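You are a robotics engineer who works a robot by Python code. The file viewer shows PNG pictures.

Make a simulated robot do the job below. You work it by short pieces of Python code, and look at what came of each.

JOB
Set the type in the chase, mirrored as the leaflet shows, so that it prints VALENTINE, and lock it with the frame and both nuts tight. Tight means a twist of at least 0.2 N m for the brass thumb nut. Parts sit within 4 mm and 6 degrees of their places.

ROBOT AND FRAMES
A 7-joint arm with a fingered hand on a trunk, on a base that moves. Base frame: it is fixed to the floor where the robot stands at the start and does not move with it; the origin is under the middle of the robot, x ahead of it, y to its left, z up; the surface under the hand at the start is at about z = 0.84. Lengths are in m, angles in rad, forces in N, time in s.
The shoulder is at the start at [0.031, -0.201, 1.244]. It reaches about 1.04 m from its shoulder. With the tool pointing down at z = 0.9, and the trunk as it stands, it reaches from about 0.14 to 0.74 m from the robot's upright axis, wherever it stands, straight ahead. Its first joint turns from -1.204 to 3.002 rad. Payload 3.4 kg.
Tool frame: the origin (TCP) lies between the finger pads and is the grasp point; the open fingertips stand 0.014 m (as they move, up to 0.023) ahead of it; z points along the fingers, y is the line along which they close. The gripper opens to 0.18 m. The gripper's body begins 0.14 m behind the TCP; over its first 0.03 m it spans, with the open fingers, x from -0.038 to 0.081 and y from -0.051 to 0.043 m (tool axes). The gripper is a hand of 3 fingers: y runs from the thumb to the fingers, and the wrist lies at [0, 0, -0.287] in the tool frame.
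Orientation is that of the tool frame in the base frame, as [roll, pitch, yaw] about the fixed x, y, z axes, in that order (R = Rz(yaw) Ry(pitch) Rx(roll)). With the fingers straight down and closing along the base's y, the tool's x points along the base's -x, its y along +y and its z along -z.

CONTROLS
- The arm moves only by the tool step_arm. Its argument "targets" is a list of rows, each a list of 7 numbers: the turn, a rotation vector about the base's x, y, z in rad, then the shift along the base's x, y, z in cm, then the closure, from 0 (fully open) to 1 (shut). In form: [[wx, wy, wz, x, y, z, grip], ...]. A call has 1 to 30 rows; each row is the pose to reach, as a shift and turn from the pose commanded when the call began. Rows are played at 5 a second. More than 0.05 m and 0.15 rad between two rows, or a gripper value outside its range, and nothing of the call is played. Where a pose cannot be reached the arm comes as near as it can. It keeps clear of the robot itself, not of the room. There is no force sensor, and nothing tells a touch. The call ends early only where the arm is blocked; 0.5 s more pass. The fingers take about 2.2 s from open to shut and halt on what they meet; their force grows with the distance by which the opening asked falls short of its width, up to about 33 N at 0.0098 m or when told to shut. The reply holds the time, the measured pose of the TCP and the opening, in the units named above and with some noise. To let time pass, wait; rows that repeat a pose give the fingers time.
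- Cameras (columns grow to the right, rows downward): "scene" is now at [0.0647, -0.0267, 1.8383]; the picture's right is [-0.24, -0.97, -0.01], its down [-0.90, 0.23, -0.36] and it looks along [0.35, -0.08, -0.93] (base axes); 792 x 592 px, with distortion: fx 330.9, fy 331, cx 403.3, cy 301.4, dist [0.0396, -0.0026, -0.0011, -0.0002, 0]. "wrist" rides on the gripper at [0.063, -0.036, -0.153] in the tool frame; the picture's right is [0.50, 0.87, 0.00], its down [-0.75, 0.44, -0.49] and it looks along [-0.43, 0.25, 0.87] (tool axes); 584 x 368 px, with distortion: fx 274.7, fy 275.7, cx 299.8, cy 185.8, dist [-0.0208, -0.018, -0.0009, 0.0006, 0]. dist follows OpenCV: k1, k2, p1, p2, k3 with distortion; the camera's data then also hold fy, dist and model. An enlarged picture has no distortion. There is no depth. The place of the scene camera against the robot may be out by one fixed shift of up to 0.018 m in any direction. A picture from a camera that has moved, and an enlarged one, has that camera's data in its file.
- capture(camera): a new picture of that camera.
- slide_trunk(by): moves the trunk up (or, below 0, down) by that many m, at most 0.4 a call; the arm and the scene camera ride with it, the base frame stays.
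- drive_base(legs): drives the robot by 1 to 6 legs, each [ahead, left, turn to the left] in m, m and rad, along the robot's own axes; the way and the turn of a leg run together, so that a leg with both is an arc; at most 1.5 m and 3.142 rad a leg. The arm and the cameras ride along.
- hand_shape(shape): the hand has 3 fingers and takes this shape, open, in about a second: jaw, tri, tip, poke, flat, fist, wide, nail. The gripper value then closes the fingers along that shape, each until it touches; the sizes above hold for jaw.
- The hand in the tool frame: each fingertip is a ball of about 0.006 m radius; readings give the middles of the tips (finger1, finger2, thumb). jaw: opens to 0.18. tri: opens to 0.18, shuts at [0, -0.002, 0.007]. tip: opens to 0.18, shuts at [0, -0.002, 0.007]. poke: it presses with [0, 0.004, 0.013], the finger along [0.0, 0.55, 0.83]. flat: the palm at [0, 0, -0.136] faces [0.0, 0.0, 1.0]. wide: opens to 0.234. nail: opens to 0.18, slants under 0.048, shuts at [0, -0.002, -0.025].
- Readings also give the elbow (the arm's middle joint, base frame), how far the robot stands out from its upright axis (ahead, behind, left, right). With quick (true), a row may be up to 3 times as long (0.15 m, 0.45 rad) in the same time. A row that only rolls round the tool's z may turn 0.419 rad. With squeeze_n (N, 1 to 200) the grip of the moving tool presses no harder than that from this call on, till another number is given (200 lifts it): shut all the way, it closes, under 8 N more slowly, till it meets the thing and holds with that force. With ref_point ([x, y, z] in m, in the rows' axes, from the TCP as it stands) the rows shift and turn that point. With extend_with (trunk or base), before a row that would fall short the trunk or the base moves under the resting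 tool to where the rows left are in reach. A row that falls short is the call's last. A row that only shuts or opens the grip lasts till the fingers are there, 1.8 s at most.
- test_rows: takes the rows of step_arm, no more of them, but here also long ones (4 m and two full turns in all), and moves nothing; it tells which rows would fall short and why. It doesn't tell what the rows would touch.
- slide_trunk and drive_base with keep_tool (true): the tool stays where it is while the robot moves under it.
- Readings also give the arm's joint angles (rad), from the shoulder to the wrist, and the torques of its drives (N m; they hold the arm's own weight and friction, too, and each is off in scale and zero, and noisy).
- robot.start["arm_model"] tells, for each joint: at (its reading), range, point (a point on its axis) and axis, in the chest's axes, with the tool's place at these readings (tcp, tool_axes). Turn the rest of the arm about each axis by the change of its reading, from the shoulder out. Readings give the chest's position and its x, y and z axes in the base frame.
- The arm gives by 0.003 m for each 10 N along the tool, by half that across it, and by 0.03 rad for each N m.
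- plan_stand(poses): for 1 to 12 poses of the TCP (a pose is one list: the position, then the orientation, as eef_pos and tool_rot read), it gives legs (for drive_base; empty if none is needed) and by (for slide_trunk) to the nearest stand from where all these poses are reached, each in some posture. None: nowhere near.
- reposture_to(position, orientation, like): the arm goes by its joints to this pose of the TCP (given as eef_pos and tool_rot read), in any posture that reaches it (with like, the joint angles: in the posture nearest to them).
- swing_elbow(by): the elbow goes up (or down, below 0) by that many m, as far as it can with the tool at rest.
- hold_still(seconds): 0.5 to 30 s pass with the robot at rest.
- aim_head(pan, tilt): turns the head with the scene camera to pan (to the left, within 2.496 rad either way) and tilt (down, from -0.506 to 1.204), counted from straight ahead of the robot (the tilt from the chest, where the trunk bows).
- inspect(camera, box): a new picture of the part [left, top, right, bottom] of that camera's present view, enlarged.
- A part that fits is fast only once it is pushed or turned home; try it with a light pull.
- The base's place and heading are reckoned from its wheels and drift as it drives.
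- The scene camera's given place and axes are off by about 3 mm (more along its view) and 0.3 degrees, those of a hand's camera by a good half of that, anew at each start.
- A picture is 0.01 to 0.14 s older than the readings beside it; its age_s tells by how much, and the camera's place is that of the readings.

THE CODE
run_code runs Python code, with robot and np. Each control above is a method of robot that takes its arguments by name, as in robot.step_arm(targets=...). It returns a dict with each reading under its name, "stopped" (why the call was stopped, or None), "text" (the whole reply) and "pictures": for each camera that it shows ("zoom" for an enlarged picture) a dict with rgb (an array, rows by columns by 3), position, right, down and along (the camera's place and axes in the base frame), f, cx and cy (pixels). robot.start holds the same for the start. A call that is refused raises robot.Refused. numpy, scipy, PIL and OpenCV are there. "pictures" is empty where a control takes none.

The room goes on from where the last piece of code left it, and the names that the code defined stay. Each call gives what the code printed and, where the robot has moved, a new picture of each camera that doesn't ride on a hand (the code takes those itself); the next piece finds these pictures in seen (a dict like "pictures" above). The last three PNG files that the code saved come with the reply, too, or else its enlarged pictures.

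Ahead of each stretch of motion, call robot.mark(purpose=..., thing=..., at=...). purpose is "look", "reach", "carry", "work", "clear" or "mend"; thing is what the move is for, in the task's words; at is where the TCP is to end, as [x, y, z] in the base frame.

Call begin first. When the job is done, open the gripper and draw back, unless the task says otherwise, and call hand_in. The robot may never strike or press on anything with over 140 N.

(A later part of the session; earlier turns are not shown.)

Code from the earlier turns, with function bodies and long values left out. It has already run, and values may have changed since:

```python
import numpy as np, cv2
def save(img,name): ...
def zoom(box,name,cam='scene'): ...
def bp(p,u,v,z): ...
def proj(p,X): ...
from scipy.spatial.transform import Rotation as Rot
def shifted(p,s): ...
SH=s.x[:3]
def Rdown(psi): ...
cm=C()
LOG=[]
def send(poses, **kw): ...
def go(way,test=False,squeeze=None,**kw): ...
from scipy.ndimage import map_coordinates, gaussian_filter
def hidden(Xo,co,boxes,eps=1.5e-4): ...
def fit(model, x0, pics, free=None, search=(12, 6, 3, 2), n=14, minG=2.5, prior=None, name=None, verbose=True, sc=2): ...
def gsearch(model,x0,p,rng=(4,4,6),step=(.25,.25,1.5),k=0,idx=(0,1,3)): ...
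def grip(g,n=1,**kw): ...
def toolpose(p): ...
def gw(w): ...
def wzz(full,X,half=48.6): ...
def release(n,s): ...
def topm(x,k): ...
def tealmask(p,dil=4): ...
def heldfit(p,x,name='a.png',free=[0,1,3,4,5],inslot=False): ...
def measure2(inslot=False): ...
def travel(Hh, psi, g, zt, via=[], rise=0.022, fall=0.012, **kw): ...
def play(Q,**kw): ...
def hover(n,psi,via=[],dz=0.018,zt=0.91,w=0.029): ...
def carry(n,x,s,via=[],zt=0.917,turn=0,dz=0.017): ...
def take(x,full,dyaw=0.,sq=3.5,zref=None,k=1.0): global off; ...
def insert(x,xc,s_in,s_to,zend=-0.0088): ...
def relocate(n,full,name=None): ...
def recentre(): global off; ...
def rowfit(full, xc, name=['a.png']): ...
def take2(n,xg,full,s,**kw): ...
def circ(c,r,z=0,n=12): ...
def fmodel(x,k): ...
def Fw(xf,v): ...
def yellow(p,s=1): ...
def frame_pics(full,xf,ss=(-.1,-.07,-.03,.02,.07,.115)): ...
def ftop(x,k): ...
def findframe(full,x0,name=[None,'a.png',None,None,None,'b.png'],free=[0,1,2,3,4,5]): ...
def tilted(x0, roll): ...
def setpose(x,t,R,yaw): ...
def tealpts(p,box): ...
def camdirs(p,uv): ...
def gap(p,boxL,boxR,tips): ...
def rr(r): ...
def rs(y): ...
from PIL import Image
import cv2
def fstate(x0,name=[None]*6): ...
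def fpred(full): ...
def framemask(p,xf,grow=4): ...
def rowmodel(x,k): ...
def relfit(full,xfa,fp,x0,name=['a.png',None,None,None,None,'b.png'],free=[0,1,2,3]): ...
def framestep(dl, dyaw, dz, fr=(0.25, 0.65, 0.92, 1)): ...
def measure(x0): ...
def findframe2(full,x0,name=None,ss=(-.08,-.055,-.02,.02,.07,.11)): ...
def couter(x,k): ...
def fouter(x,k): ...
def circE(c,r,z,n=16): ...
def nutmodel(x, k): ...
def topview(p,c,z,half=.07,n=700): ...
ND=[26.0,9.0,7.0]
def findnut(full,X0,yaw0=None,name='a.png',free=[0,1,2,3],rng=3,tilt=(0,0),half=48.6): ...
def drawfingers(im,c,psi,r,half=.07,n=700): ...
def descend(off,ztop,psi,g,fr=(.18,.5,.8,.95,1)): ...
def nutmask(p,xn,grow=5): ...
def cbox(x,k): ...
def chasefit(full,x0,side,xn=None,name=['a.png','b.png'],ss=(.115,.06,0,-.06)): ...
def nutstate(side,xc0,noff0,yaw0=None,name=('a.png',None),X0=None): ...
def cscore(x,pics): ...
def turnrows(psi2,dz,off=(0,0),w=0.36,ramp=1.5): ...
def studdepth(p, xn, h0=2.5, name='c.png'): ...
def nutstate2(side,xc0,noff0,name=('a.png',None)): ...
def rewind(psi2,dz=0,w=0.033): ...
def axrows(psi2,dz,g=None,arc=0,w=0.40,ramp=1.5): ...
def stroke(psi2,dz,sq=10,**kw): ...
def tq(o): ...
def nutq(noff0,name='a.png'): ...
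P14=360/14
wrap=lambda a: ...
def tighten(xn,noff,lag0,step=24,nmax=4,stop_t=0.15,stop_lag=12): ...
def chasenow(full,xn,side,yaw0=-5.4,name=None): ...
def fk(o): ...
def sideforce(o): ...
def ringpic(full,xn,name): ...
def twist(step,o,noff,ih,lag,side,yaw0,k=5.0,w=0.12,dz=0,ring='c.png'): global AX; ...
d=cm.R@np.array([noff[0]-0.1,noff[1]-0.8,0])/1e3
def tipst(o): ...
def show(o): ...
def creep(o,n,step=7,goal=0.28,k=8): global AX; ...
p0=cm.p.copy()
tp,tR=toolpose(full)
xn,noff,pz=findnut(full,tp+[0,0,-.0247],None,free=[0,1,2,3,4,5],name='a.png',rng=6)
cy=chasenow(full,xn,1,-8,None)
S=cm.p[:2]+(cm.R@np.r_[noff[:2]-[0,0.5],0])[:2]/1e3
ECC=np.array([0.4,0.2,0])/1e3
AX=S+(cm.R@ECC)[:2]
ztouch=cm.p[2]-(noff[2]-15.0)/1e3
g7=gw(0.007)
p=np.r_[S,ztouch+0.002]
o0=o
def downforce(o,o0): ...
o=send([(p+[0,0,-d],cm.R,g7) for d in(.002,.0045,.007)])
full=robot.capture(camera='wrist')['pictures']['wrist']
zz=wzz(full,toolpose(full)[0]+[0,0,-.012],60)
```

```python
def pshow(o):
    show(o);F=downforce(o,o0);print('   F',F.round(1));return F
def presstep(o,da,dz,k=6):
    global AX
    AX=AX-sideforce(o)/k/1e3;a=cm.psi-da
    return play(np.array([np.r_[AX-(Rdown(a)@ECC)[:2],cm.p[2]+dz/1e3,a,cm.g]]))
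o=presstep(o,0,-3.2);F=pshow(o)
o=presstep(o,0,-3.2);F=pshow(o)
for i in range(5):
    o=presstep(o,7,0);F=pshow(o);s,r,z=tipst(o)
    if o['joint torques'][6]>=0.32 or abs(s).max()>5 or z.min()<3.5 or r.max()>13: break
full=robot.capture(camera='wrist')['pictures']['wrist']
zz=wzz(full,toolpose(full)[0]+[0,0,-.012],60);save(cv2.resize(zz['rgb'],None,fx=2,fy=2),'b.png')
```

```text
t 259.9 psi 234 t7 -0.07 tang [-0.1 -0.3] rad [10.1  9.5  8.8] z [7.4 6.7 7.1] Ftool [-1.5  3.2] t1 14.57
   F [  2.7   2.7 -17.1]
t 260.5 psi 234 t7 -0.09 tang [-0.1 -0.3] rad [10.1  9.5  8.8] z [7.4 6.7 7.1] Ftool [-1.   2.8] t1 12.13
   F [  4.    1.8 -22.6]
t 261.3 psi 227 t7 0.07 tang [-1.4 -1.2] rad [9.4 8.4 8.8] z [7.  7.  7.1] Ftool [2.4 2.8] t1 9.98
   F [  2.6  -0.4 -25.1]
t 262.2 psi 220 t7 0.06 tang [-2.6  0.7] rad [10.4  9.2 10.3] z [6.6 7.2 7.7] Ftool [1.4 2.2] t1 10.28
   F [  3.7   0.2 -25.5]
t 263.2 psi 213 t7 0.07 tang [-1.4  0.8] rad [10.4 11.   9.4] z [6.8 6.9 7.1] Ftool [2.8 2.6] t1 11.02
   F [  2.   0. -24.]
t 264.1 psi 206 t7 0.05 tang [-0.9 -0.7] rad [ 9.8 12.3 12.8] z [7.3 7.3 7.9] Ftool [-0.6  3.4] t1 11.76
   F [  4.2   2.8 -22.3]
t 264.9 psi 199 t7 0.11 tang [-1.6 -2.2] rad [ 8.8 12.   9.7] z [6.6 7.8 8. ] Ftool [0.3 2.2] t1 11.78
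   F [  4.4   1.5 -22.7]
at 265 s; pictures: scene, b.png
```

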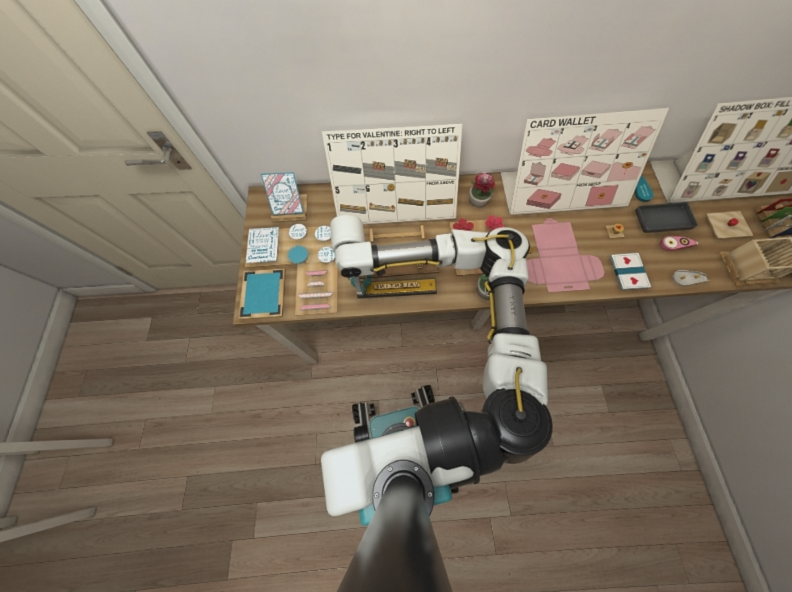

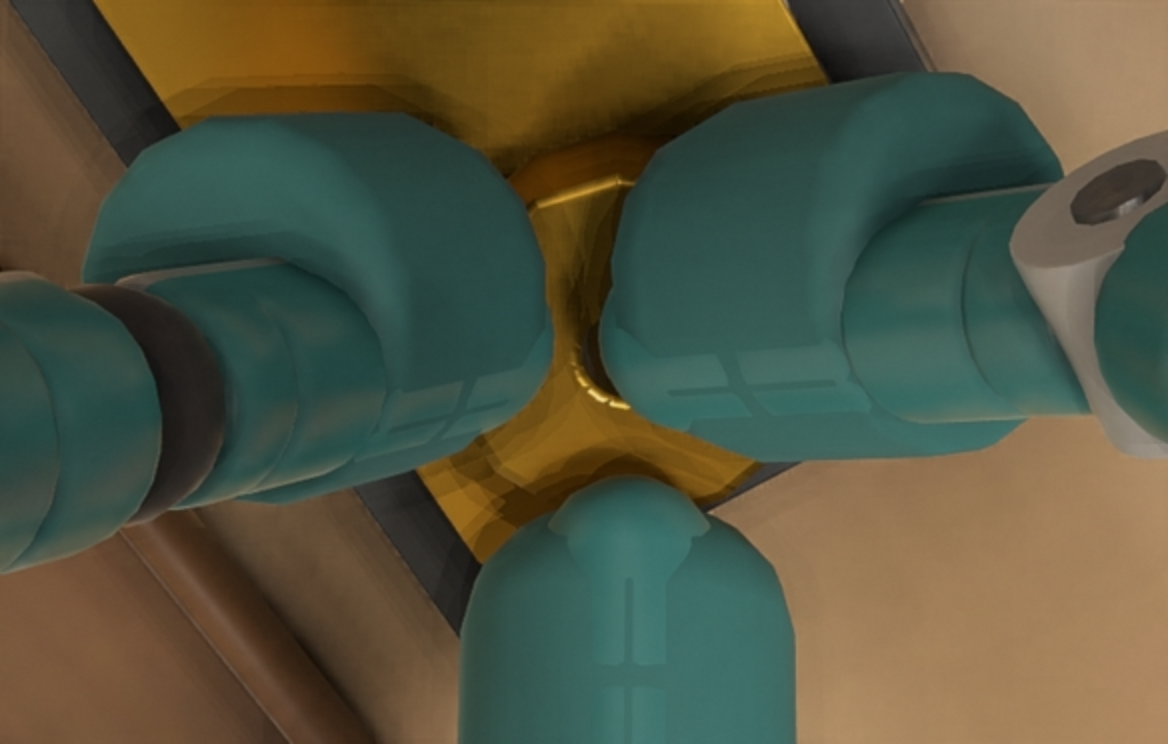

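```python
robot.mark(purpose='clear',thing='thumb nut',at=[float(AX[0]),float(AX[1]),float(ztouch+.005)])
pS=np.r_[S,ztouch+0.005];p0=cm.p.copy()
o=send([(p0+(pS-p0)*f,cm.R,g) for f,g in((.3,g7),(.7,g7),(1,gw(0.034)),(1,gw(0.034)))])
full=robot.capture(camera='wrist')['pictures']['wrist'];tp,tR=toolpose(full)
xn,noff,pz=findnut(full,tp+[0,0,-.020],None,free=[0,1,2,3,4,5],name='a.png',rng=5)
print(studdepth(pz,xn))
cy=chasenow(full,xn,1,-9,None);print(cy,xn[3]%P14,(xn[3]-cy)%P14)
# wrist torque with no load, by the sense of the last turn
cw=[];ccw=[];sgn=0
for a,b in zip(LOG[:-1],LOG[1:]):
    dq=b['joint angles'][6]-a['joint angles'][6]
    if abs(dq)>0.03:
        free=b['time_s']<163 or b['width']>0.03
        if free: (cw if dq>0 else ccw).append(b['joint torques'][6])
print('cw',cw,np.mean(cw),np.std(cw));print('ccw',ccw,np.mean(ccw),np.std(ccw))
```

```text
fit n [402] med res 0.15 x [383.9404 174.133  867.2267   2.6006   0.0747  -0.0665  26.       9.       7.    ] sd [0.0181 0.0196 0.0643 0.173  0.0986 0.0951]
nut top in tool [-0.52 -0.62 19.89] tp [0.3833 0.1744 0.8871]
(np.float64(-0.05), 2.0)
-10.278183947087959 2.6005885808430302 12.87877252793099
cw [-0.06, -0.07, -0.05, -0.07, -0.06, -0.07, 0.01, -0.01, 0.0, -0.08, -0.07, -0.06] -0.04916666666666667 0.029568658332016957
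ccw [-0.06, -0.01, -0.07, 0.03, -0.03, -0.04, -0.07, 0.0, -0.04, 0.0, -0.08, -0.09, -0.07, -0.08, 0.02, -0.07, -0.1] -0.04470588235294118 0.03882352941176471
at 266 s; pictures: scene, a.png
```

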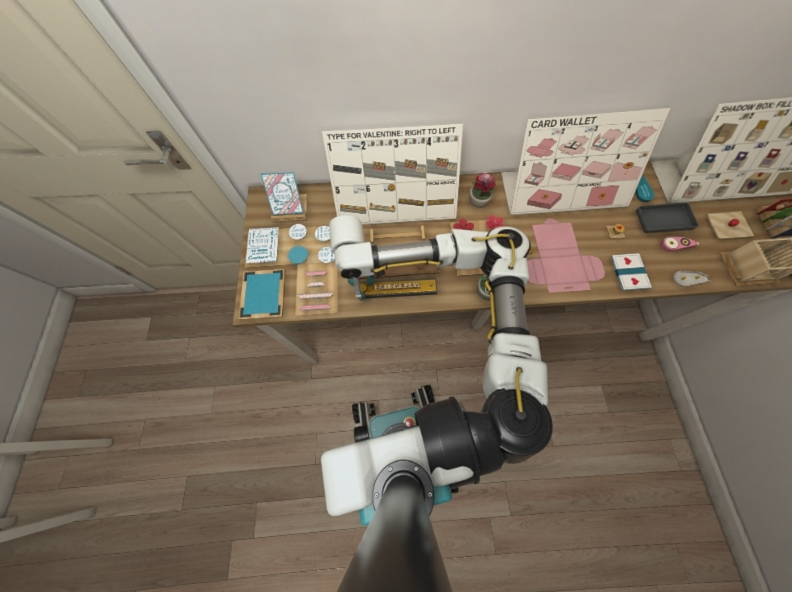

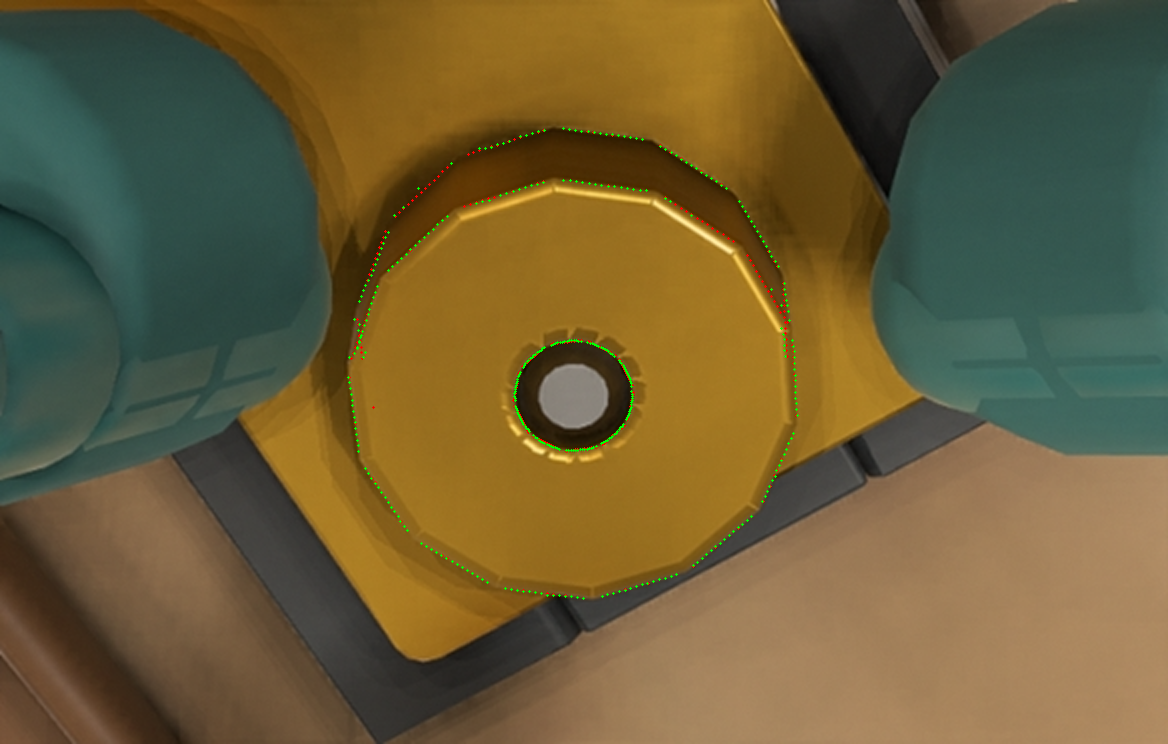

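```python
def Rt(psi,tilt):
    u=np.array([np.cos(np.radians(psi-150)),np.sin(np.radians(psi-150)),0])
    return Rot.from_rotvec(np.cross([0,0,1.],u)*np.radians(tilt)).as_matrix()@Rdown(psi)
def tpose(psi,z,tilt):
    R=Rt(psi,tilt);c=R@(ECC+[0,0,.007])
    return np.r_[AX-c[:2],z],R
S=cm.p[:2]+(cm.R@np.r_[noff[:2]-[0,0.8],0])[:2]/1e3
ECC=np.array([0.7,0.5,0])/1e3;AX=S+(cm.R@ECC)[:2]
zg=cm.p[2]-(noff[2]-6.2)/1e3
robot.mark(purpose='reach',thing='thumb nut',at=[float(AX[0]),float(AX[1]),float(zg)])
z0,ps0=cm.p[2],cm.psi;rows=[]
for f in(.1,.28,.46,.64,.82,.95,1):
    a=ps0+(243-ps0)*f;rows.append(tpose(a,z0+(zg-z0)*f**1.5,3*f)+(gw(0.034),))
o=send(rows);cm.psi=243
full,xn,noff=nutq([0,0.8,6.2]);show(o);print(o['eef_pos'],cm.p)
```

```text
fit n [412] med res 0.17 x [382.1285 173.4017 867.8033   2.605    0.1383   0.2391  26.       9.       7.    ] sd [0.0069 0.0216 0.0583 0.1626 0.0797 0.0831]
nut top in tool [0.56 1.51 6.43] tp [0.3838 0.1735 0.8742]
stud depth -0.05 nut yaw 2.6 in hand 16.7
t 268.3 psi 243 t7 -0.07 tang [-0.7  0.1] rad [22.9 22.6 22.8] z [7.4 6.7 8.6] Ftool [-0.   0.1] t1 21.49
[0.3853, 0.1754, 0.8745] [0.385  0.1748 0.8754]
at 268 s; pictures: scene, a.png
```

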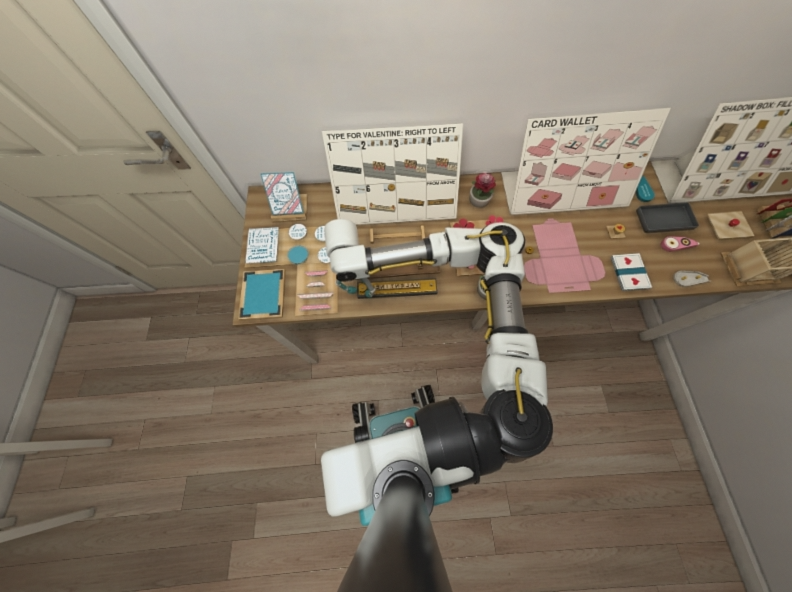

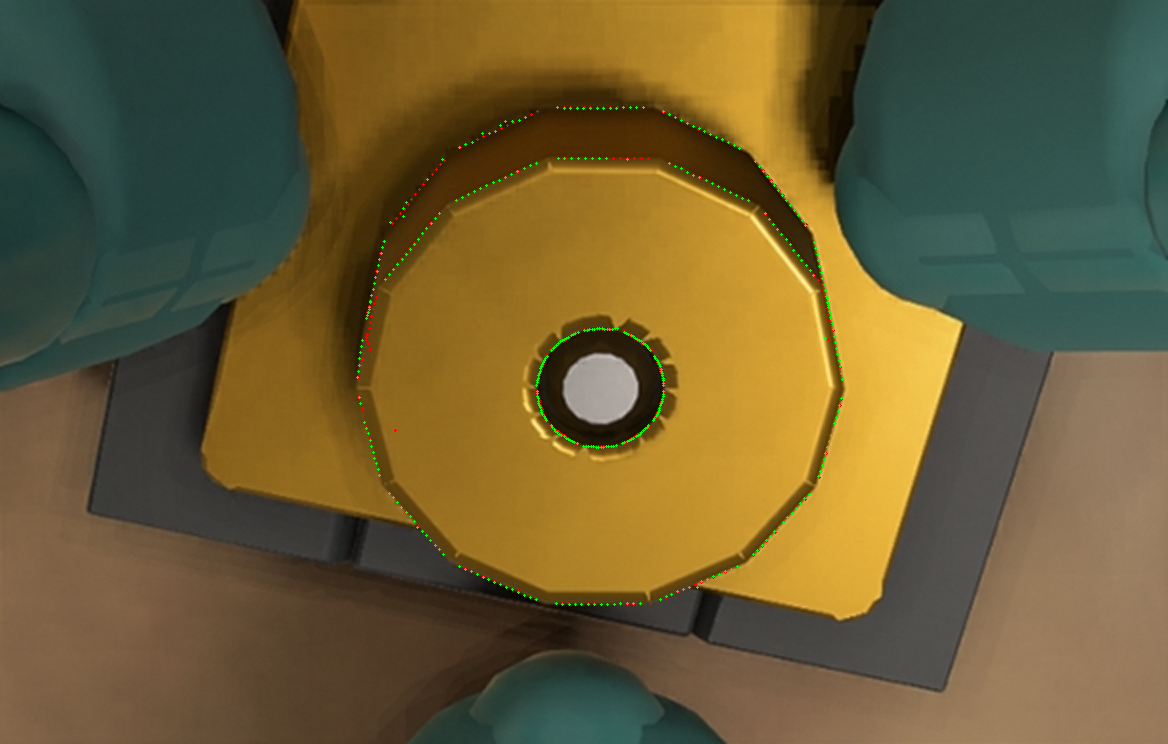

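```python
robot.mark(purpose='work',thing='thumb nut',at=[float(v) for v in cm.p])
AX=AX+(cm.R@np.array([noff[0]-0.2,noff[1]-0.9,0])/1e3)[:2];zg=cm.p[2]-.0010
GN=gw(0.0155)
p,R=tpose(243,zg,3)
o=send([(p,R,cm.g),(p,R,GN),(p,R,GN)],squeeze_n=15);show(o)
def tstep(o,da,k=8,tilt=3):
    global AX
    AX=AX-sideforce(o)/k/1e3;a=cm.psi-da
    o=send([tpose(a,cm.p[2],tilt)+(cm.g,)]);cm.psi=a;return o
for da in(8,7,5,4,3,3):
    o=tstep(o,da);s,r,z,F=show(o)
    if o['joint torques'][6]>=0.28 or abs(s).max()>5.5 or s.max()>2.5 or z.min()<4.3 or r.min()<11.5 or np.hypot(*F)>5.5: break
full=robot.capture(camera='wrist')['pictures']['wrist']
zz=wzz(full,toolpose(full)[0]+[0,0,-.007],55);save(cv2.resize(zz['rgb'],None,fx=2,fy=2),'b.png')
```

```text
t 269.6 psi 243 t7 0.03 tang [1.2 0.2] rad [16.5 15.4 19.2] z [5.9 7.  7. ] Ftool [0.7 3.4] t1 20.32
t 270.4 psi 235 t7 0.07 tang [-2.1 -1.5] rad [17.8 14.2 15.3] z [5.3 7.5 6.2] Ftool [4.1 2.4] t1 20.07
t 271.2 psi 228 t7 0.16 tang [-2.9 -2.7] rad [17.7 14.6 15.3] z [5.7 6.1 6.2] Ftool [4.4 1.1] t1 20.25
t 272.1 psi 223 t7 0.23 tang [-4.7 -2.7] rad [18.7 12.8 15.3] z [6.4 6.5 6.2] Ftool [4.9 1.5] t1 19.7
t 272.9 psi 219 t7 0.34 tang [-4.7 -3.1] rad [18.7 13.2 15.3] z [6.4 5.8 6.2] Ftool [3.6 2.1] t1 20.01
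at 273 s; pictures: scene, b.png
```

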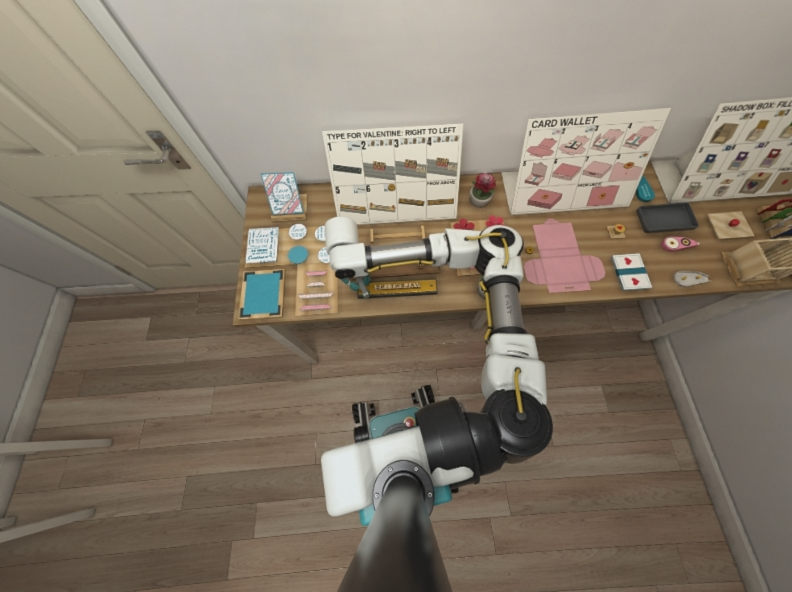

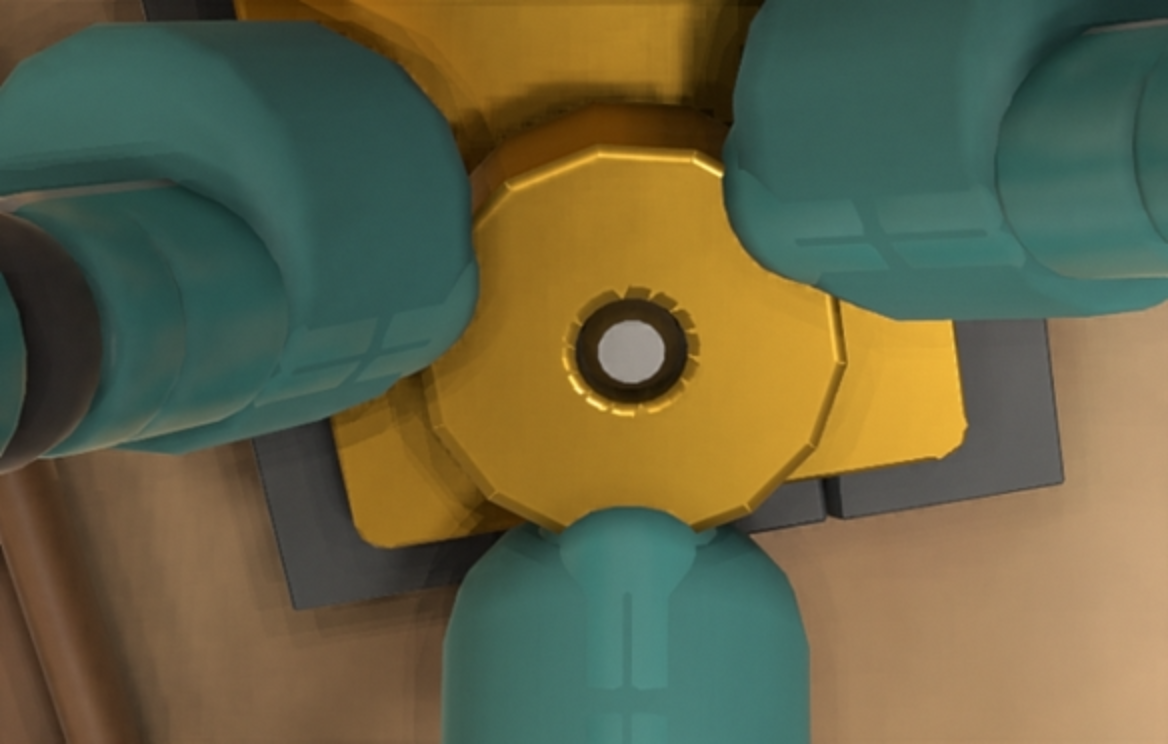

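```python
robot.mark(purpose='clear',thing='thumb nut',at=[float(cm.p[0]),float(cm.p[1]),0.89])
o=grip(gw(0.034));show(o)
full,xn,noff=nutq([1.5,1.5,5.8])
cy=chasenow(full,xn,1,-10,None);print(cy,(xn[3]-cy)%P14)
NL=xn.copy()
s=robot.capture(camera='scene')['pictures']['scene']
u,v=proj(shifted(s,SH),np.array([0.394,-0.404,0.848]))[0];print(u,v)
z2=zoom([int(u-40),int(v-30),int(u+40),int(v+30)],'b.png')
save(topview(shifted(z2,SH),(0.394,-0.404),0.849),'c.png')
```

```text
t 274.3 psi 219 t7 -0.01 tang [-3.4 -1.8] rad [24.6 18.6 19.3] z [6.6 7.5 6.5] Ftool [0.9 0.9] t1 20.62
fit n [404] med res 0.13 x [382.4386 174.7957 866.8082   2.1104   0.0669  -0.0925  26.       9.       7.    ] sd [0.0081 0.019  0.0538 0.1597 0.0731 0.0817]
nut top in tool [1.6  1.16 5.26] tp [0.3845 0.1751 0.872 ]
stud depth 0.0 nut yaw 2.1 in hand 14.5
-10.32123843447069 12.43159442818139
527.9277453204136 249.65882874614516
at 274 s; pictures: scene, a.png, b.png, c.png
```

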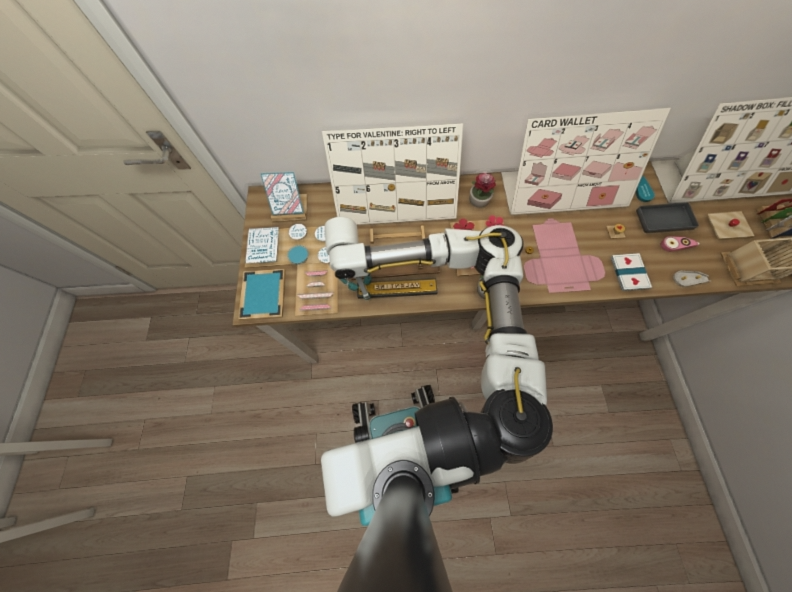

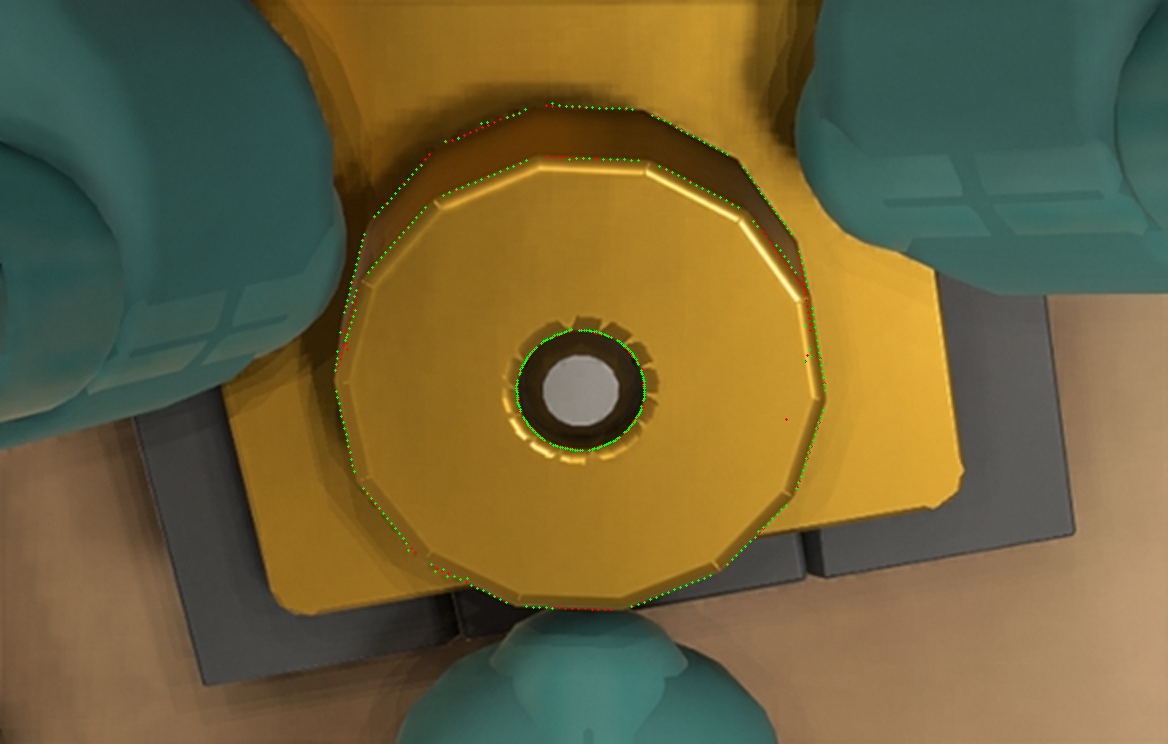

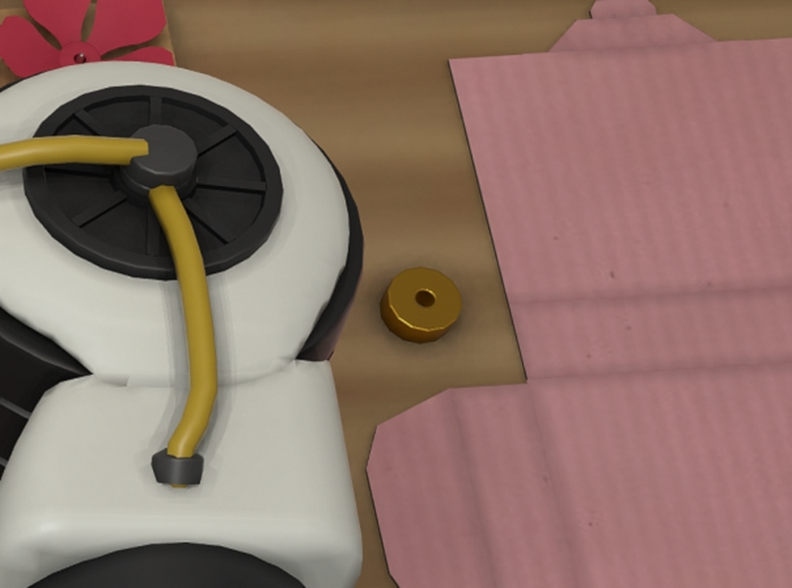

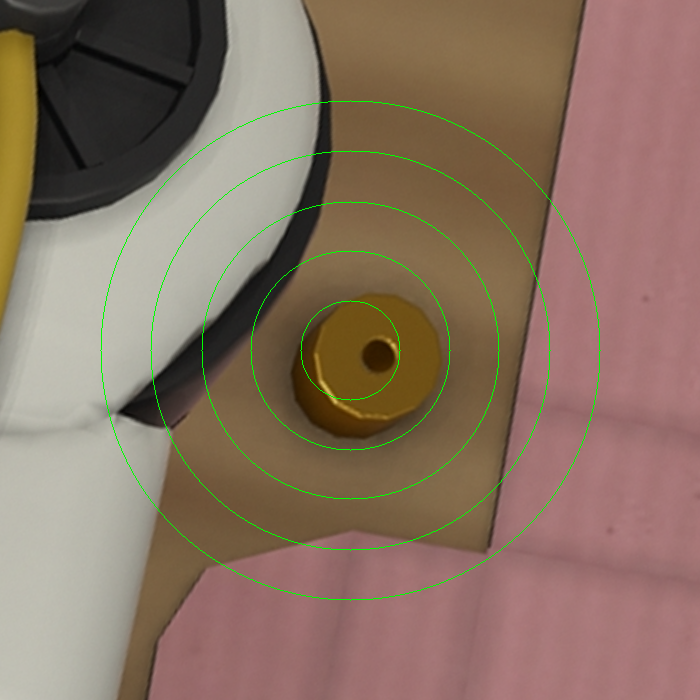

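```python
Hh=np.array([0.3935,-0.4055,0.879])
Q=travel(Hh,252,gw(0.034),0.908,rise=0.026)
if Q is not None:
    robot.mark(purpose='reach',thing='second thumb nut',at=[0.3935,-0.4055,0.855])
    o=play(Q)
    full=robot.capture(camera='wrist')['pictures']['wrist'];tp,tR=toolpose(full)
    save(np.array(Image.fromarray(full['rgb']).resize((1168,736),Image.LANCZOS)),'w.png')
    xn,noff,pz=findnut(full,np.r_[tp[:2],0.848],None,free=[0,1,2,3],name='a.png',rng=7)
    show(o);print(o['eef_pos'],o["joints allow a turn about the tool's z of"],o['joint angles'])
```

```text
20 rows: every row is in reach
fit n [346] med res 0.44 x [ 394.7206 -406.4682  840.6228    9.6531    0.        0.       26.        9.        7.    ] sd [0.0117 0.0371 0.1056 0.2757]
nut top in tool [-0.73 -2.02 35.17] tp [ 0.3927 -0.4066  0.8758]
t 279.5 psi 252 t7 -0.03 tang [-0.9 -0.5] rad [23.8 23.5 22.7] z [6.9 7.1 6.7] Ftool [-0.2  0.5] t1 15.29
[0.3927, -0.4058, 0.8787] [5.585, -0.349] [1.34, 1.312, -1.44, 1.574, 1.499, -1.449, -2.562]
at 280 s; pictures: scene, w.png, a.png
```

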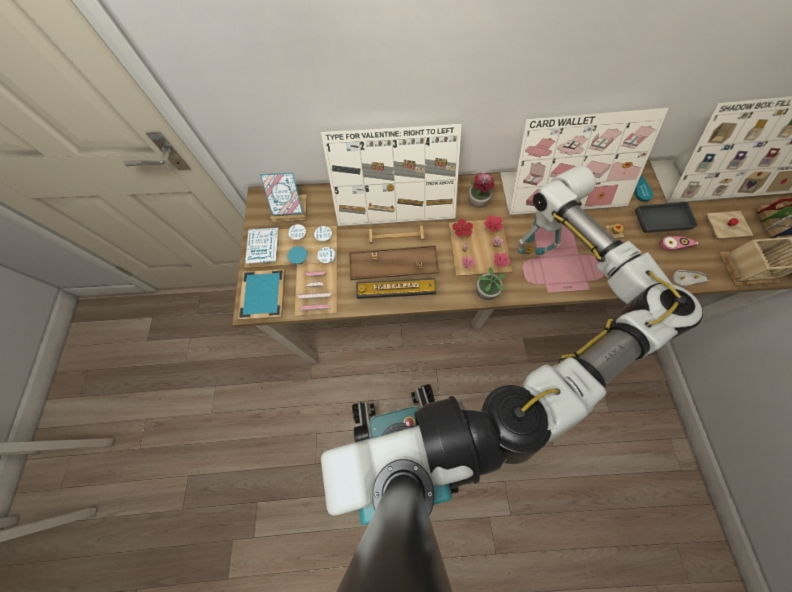

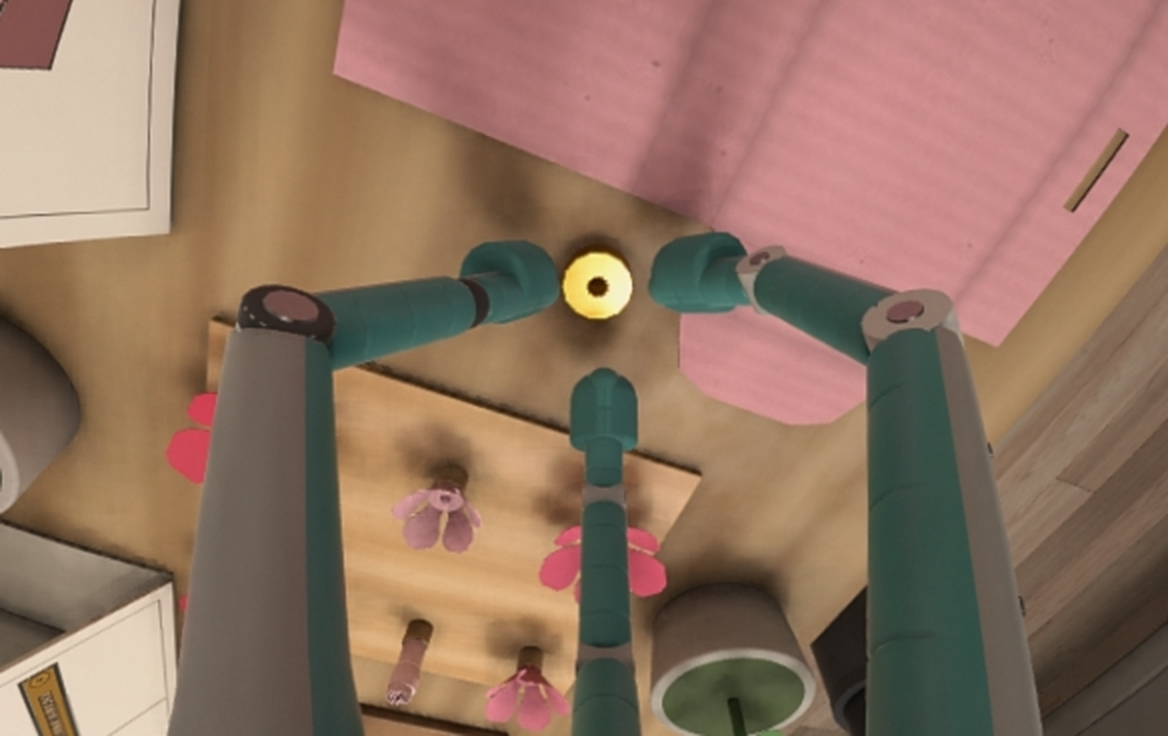

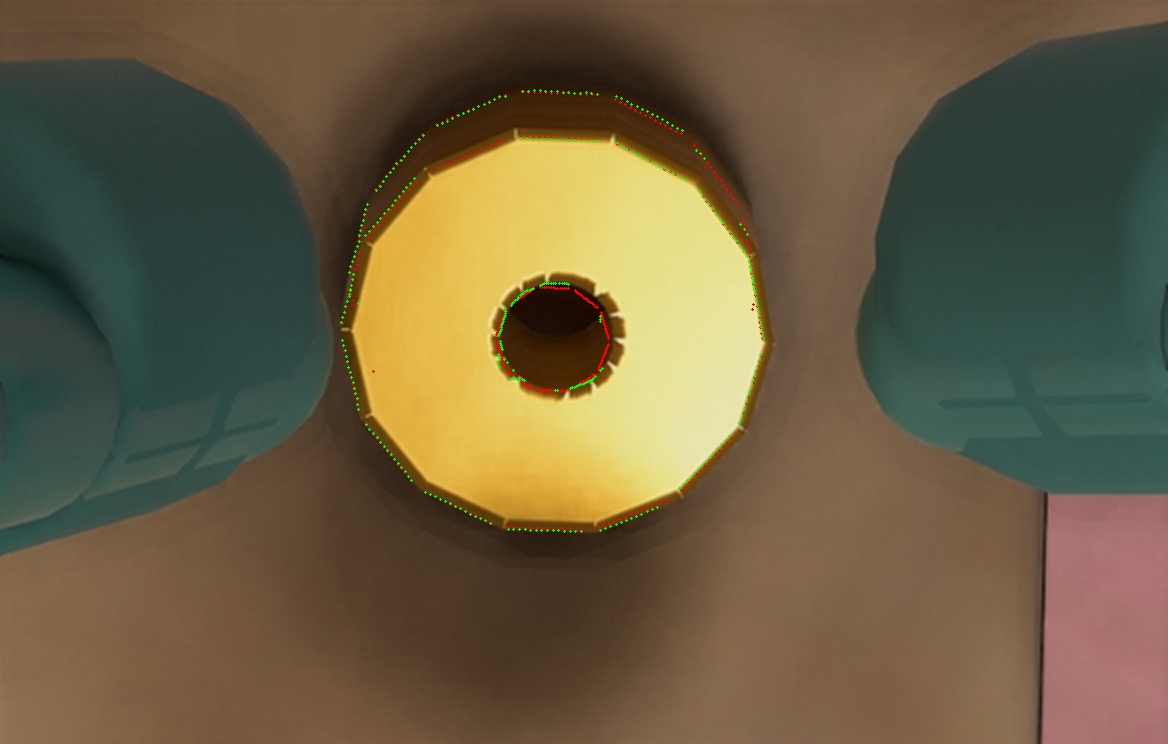

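```python
for z0 in(0.8435,0.845,0.8465):
    x0=np.r_[bp(pz,558/2,336/2,z0)*1e3,9.6,0,0,ND]
    x=fit(nutmodel,x0,[pz],free=[0,1,2,3],search=(3,2),minG=2,name=['a.png'])
    print((tR.T@(x[:3]/1e3-tp)*1e3).round(2))
xn=x;noff=tR.T@(x[:3]/1e3-tp)*1e3
```

```text
fit n [377] med res 0.26 x [ 394.7984 -408.323   844.951     9.7287    0.        0.       26.        9.        7.    ] sd [0.0082 0.0305 0.0768 0.2074]
[ 1.01 -2.65 30.84]
fit n [376] med res 0.24 x [ 394.7986 -408.326   844.9561    9.741     0.        0.       26.        9.        7.    ] sd [0.0082 0.0303 0.0767 0.2069]
[ 1.01 -2.65 30.83]
fit n [377] med res 0.24 x [ 394.7993 -408.3295  844.9645    9.7409    0.        0.       26.        9.        7.    ] sd [0.0083 0.0304 0.0769 0.2084]
[ 1.01 -2.66 30.82]
at 280 s; pictures: a.png
```

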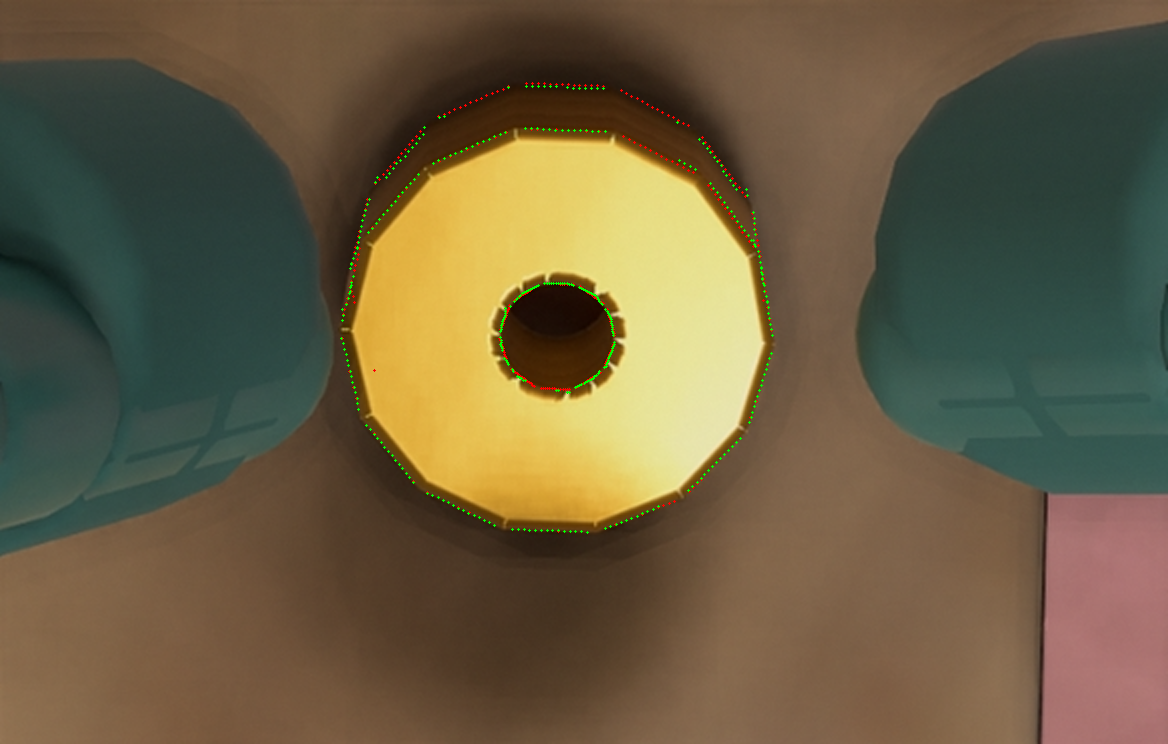

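```python
o=play(descend(noff-[0,0.6,0],5.5,252,cm.g))
full=robot.capture(camera='wrist')['pictures']['wrist'];tp,tR=toolpose(full)
xn,noff,pz=findnut(full,tp+tR@np.array([0,.0006,.006]),9.7,name='b.png');show(o)
if noff[2]<6.7 and np.hypot(noff[0],noff[1]-.6)<1.8:
    o=send([(cm.p,cm.R,1.0)]*2,squeeze_n=10);show(o)
    full,xn,noff=nutq(noff)
```

```text
fit n [375] med res 0.26 x [ 395.0325 -408.935   845.3254    9.6852    0.        0.       26.        9.        7.    ] sd [0.0086 0.0276 0.0601 0.1867]
nut top in tool [0.09 0.97 6.59] tp [ 0.396  -0.4092  0.8519]
t 280.8 psi 252 t7 -0.06 tang [-0.4 -0.5] rad [23.1 23.5 22.7] z [7.4 7.1 6.7] Ftool [-0.8 -0.2] t1 13.66
t 281.8 psi 252 t7 -0.10 tang [-0.1 -0.4] rad [17.5 17.7 14.1] z [7.2 6.7 7.3] Ftool [-1.6  0.8] t1 13.47
fit n [249] med res 0.39 x [ 393.5456 -406.0344  841.5715    7.8494   -1.8974   -1.8875   26.        9.        7.    ] sd [0.0182 0.0484 0.1071 0.316  0.1631 0.1888]
nut top in tool [-2.34  3.7  10.32] tp [ 0.3964 -0.4094  0.8519]
stud depth -0.65 nut yaw 7.8 in hand 13.0
at 282 s; pictures: scene, b.png, a.png
```

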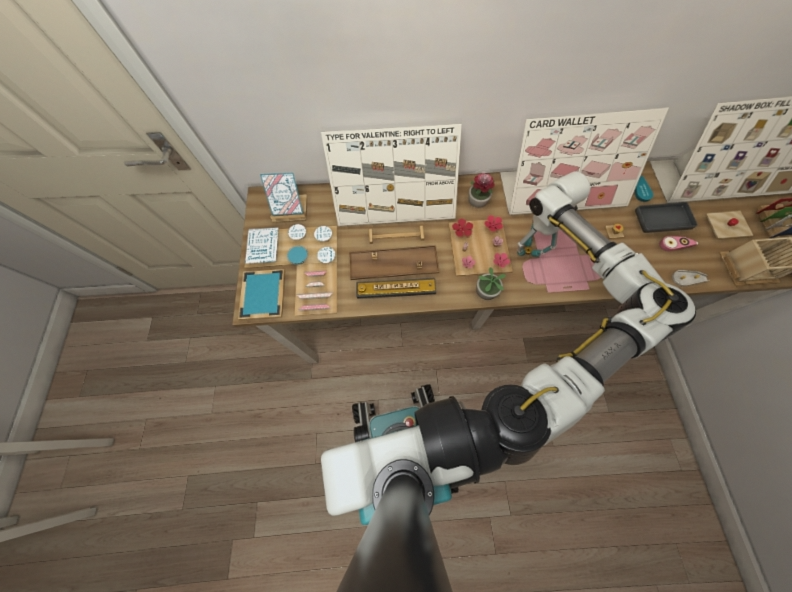

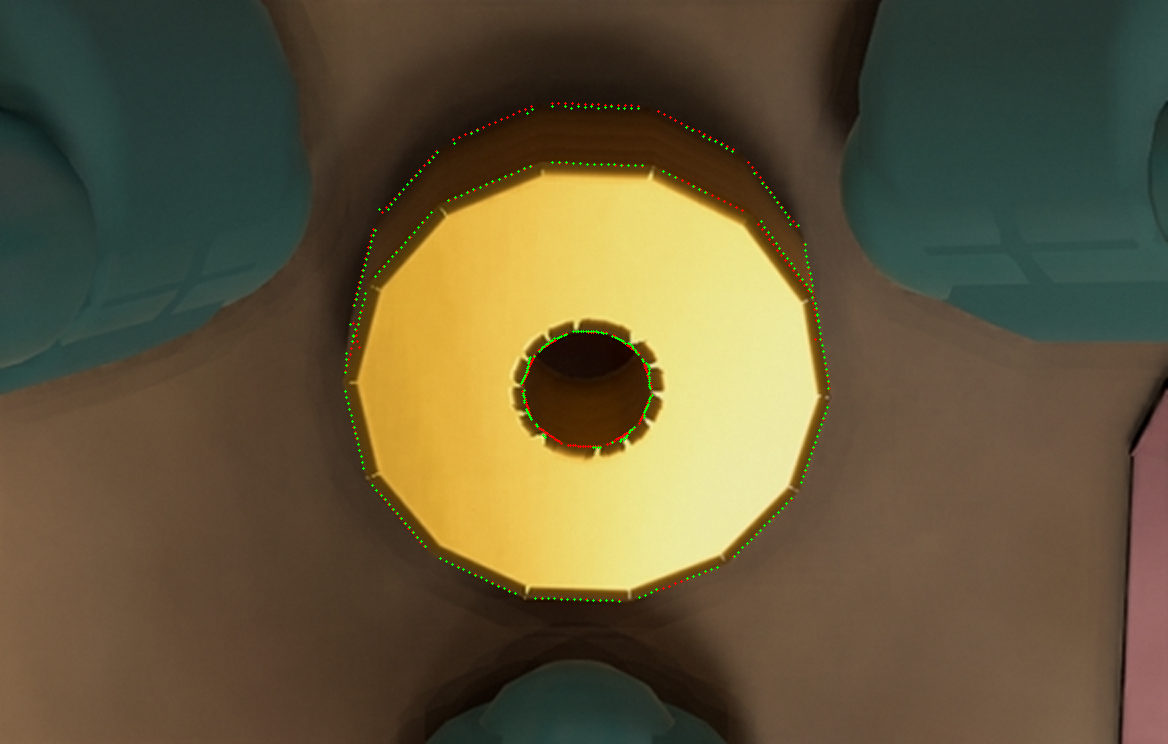

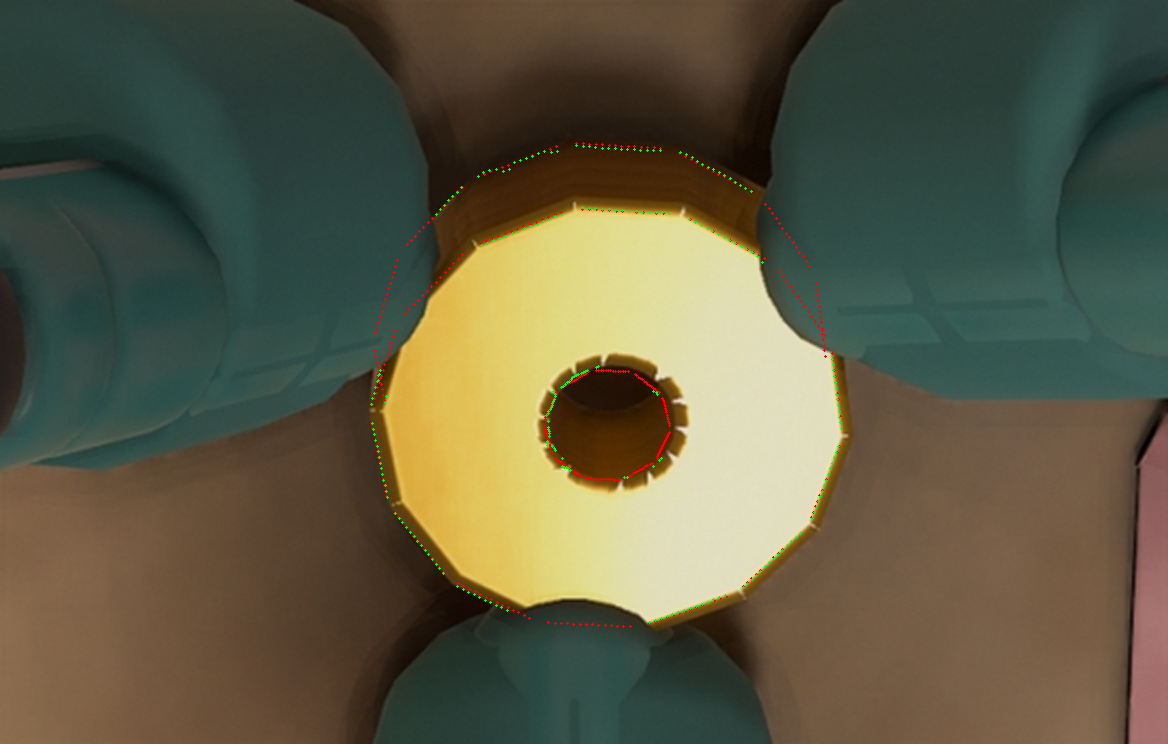

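```python
_fn=findnut
def findnut(full,X0,yaw0=None,name='a.png',free=[0,1,2,3],rng=3,tilt=(0,0),half=48.6):
    p=wzz(full,np.array(X0)-[0,0,.003],half)
    x0=np.r_[np.array(X0)*1e3,0 if yaw0 is None else yaw0,tilt[0],tilt[1],ND]
    x=gsearch(nutmodel,x0,p,rng=(rng,rng,13 if yaw0 is None else 4),step=(.2,.2,2))
    G=np.linalg.norm(np.stack(np.gradient(gaussian_filter(p['rgb'].astype(float),(.8,.8,0)),axis=(0,1)),-1).reshape(*p['rgb'].shape[:2],6),axis=2);G[tealmask(p)|p['mask']]=0
    def sc(y):
        R,t,E,B=nutmodel(y,0);E=np.array(E);ts=np.linspace(.1,.9,8);Xo=(E[:,None,0]*(1-ts)[None,:,None]+E[:,None,1]*ts[None,:,None]).reshape(-1,3)
        uv=proj(p,Xo[~hidden(Xo,R.T@(p['position']-t),B)]@R.T+t);return np.minimum(map_coordinates(G,[uv[:,1],uv[:,0]],order=1),12).sum()-4*abs(y[2]-x0[2])**2
    C=[]
    for dx,dy in((0,0),(.45,0),(-.45,0),(0,.45),(0,-.45)):
        y=x.copy();y[:2]+=[dx,dy]
        try:
            y=fit(nutmodel,y,[p],free=[0,1,3],search=(3,2),minG=2,verbose=False);C.append((sc(y),y))
        except Exception: pass
    x=max(C,key=lambda c:c[0])[1]
    x=fit(nutmodel,x,[p],free=free,search=(3,2,2),minG=2,name=[name])
    tp,tR=toolpose(full);off=tR.T@(x[:3]/1e3-tp)*1e3;print('nut top in tool',off.round(2),'tp',tp.round(4))
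    return x,off,p
xn,noff,pz=findnut(full,tp+tR@np.array([0,.003,.0065]),None,free=[0,1,2,3,4,5],name='b.png')
psi1=316
SR=np.array([0.3440,-0.0412])
Hh=np.r_[SR-(Rdown(psi1)@np.array([.5,1.8,0])/1e3)[:2],0.8895]
p0=cm.p.copy()
way=[(np.r_[p0[:2],0.905],cm.psi,1.0),(np.array([0.40,-0.21,0.908]),282,1.0),(np.r_[Hh[:2],0.902],psi1,1.0),(Hh,psi1,1.0)]
if go(way,test=True,v=0.032,blend=0.03,ramp=3) and noff[2]<7.5:
    robot.mark(purpose='carry',thing='second thumb nut',at=[float(Hh[0]),float(Hh[1]),0.879])
    o=go(way,v=0.032,blend=0.03,ramp=3)
    full,xn,noff=nutq([0.3,2.3,5.7]);show(o)
    save(np.array(Image.fromarray(full['rgb']).resize((1168,736),Image.LANCZOS)),'w.png')
    print(o["joints allow a turn about the tool's z of"],o['joint angles'])
```

```text
fit n [283] med res 0.17 x [ 393.7415 -407.9164  845.3034    8.4852   -0.0295    0.0001   26.        9.        7.    ] sd [0.0117 0.0337 0.0761 0.213  0.1114 0.1473]
nut top in tool [-0.61  2.94  6.59] tp [ 0.3964 -0.4094  0.8519]
17 rows: every row is in reach
fingertips at the last pose, as now bent (base frame): [[0.35, -0.057, 0.882], [0.328, -0.036, 0.882], [0.356, -0.029, 0.882]]
fit n [295] med res 0.19 x [340.2972 -42.0464 882.5357  -3.8029   1.2368  -0.2779  26.       9.       7.    ] sd [0.0305 0.0103 0.0698 0.2072 0.1522 0.0864]
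nut top in tool [-0.8   3.78  5.98] tp [ 0.3435 -0.0399  0.8885]
stud depth -1.0 nut yaw 21.9 in hand 14.5
t 285.9 psi 316 t7 0.02 tang [-0.1 -0.2] rad [17.5 17.  14.9] z [7.2 6.6 6.2] Ftool [-0.3  0.4] t1 17.38
[5.76, -0.175] [1.398, 0.995, -1.524, 2.225, 1.405, -1.539, -2.71]
at 286 s; pictures: scene, b.png, a.png, w.png
```

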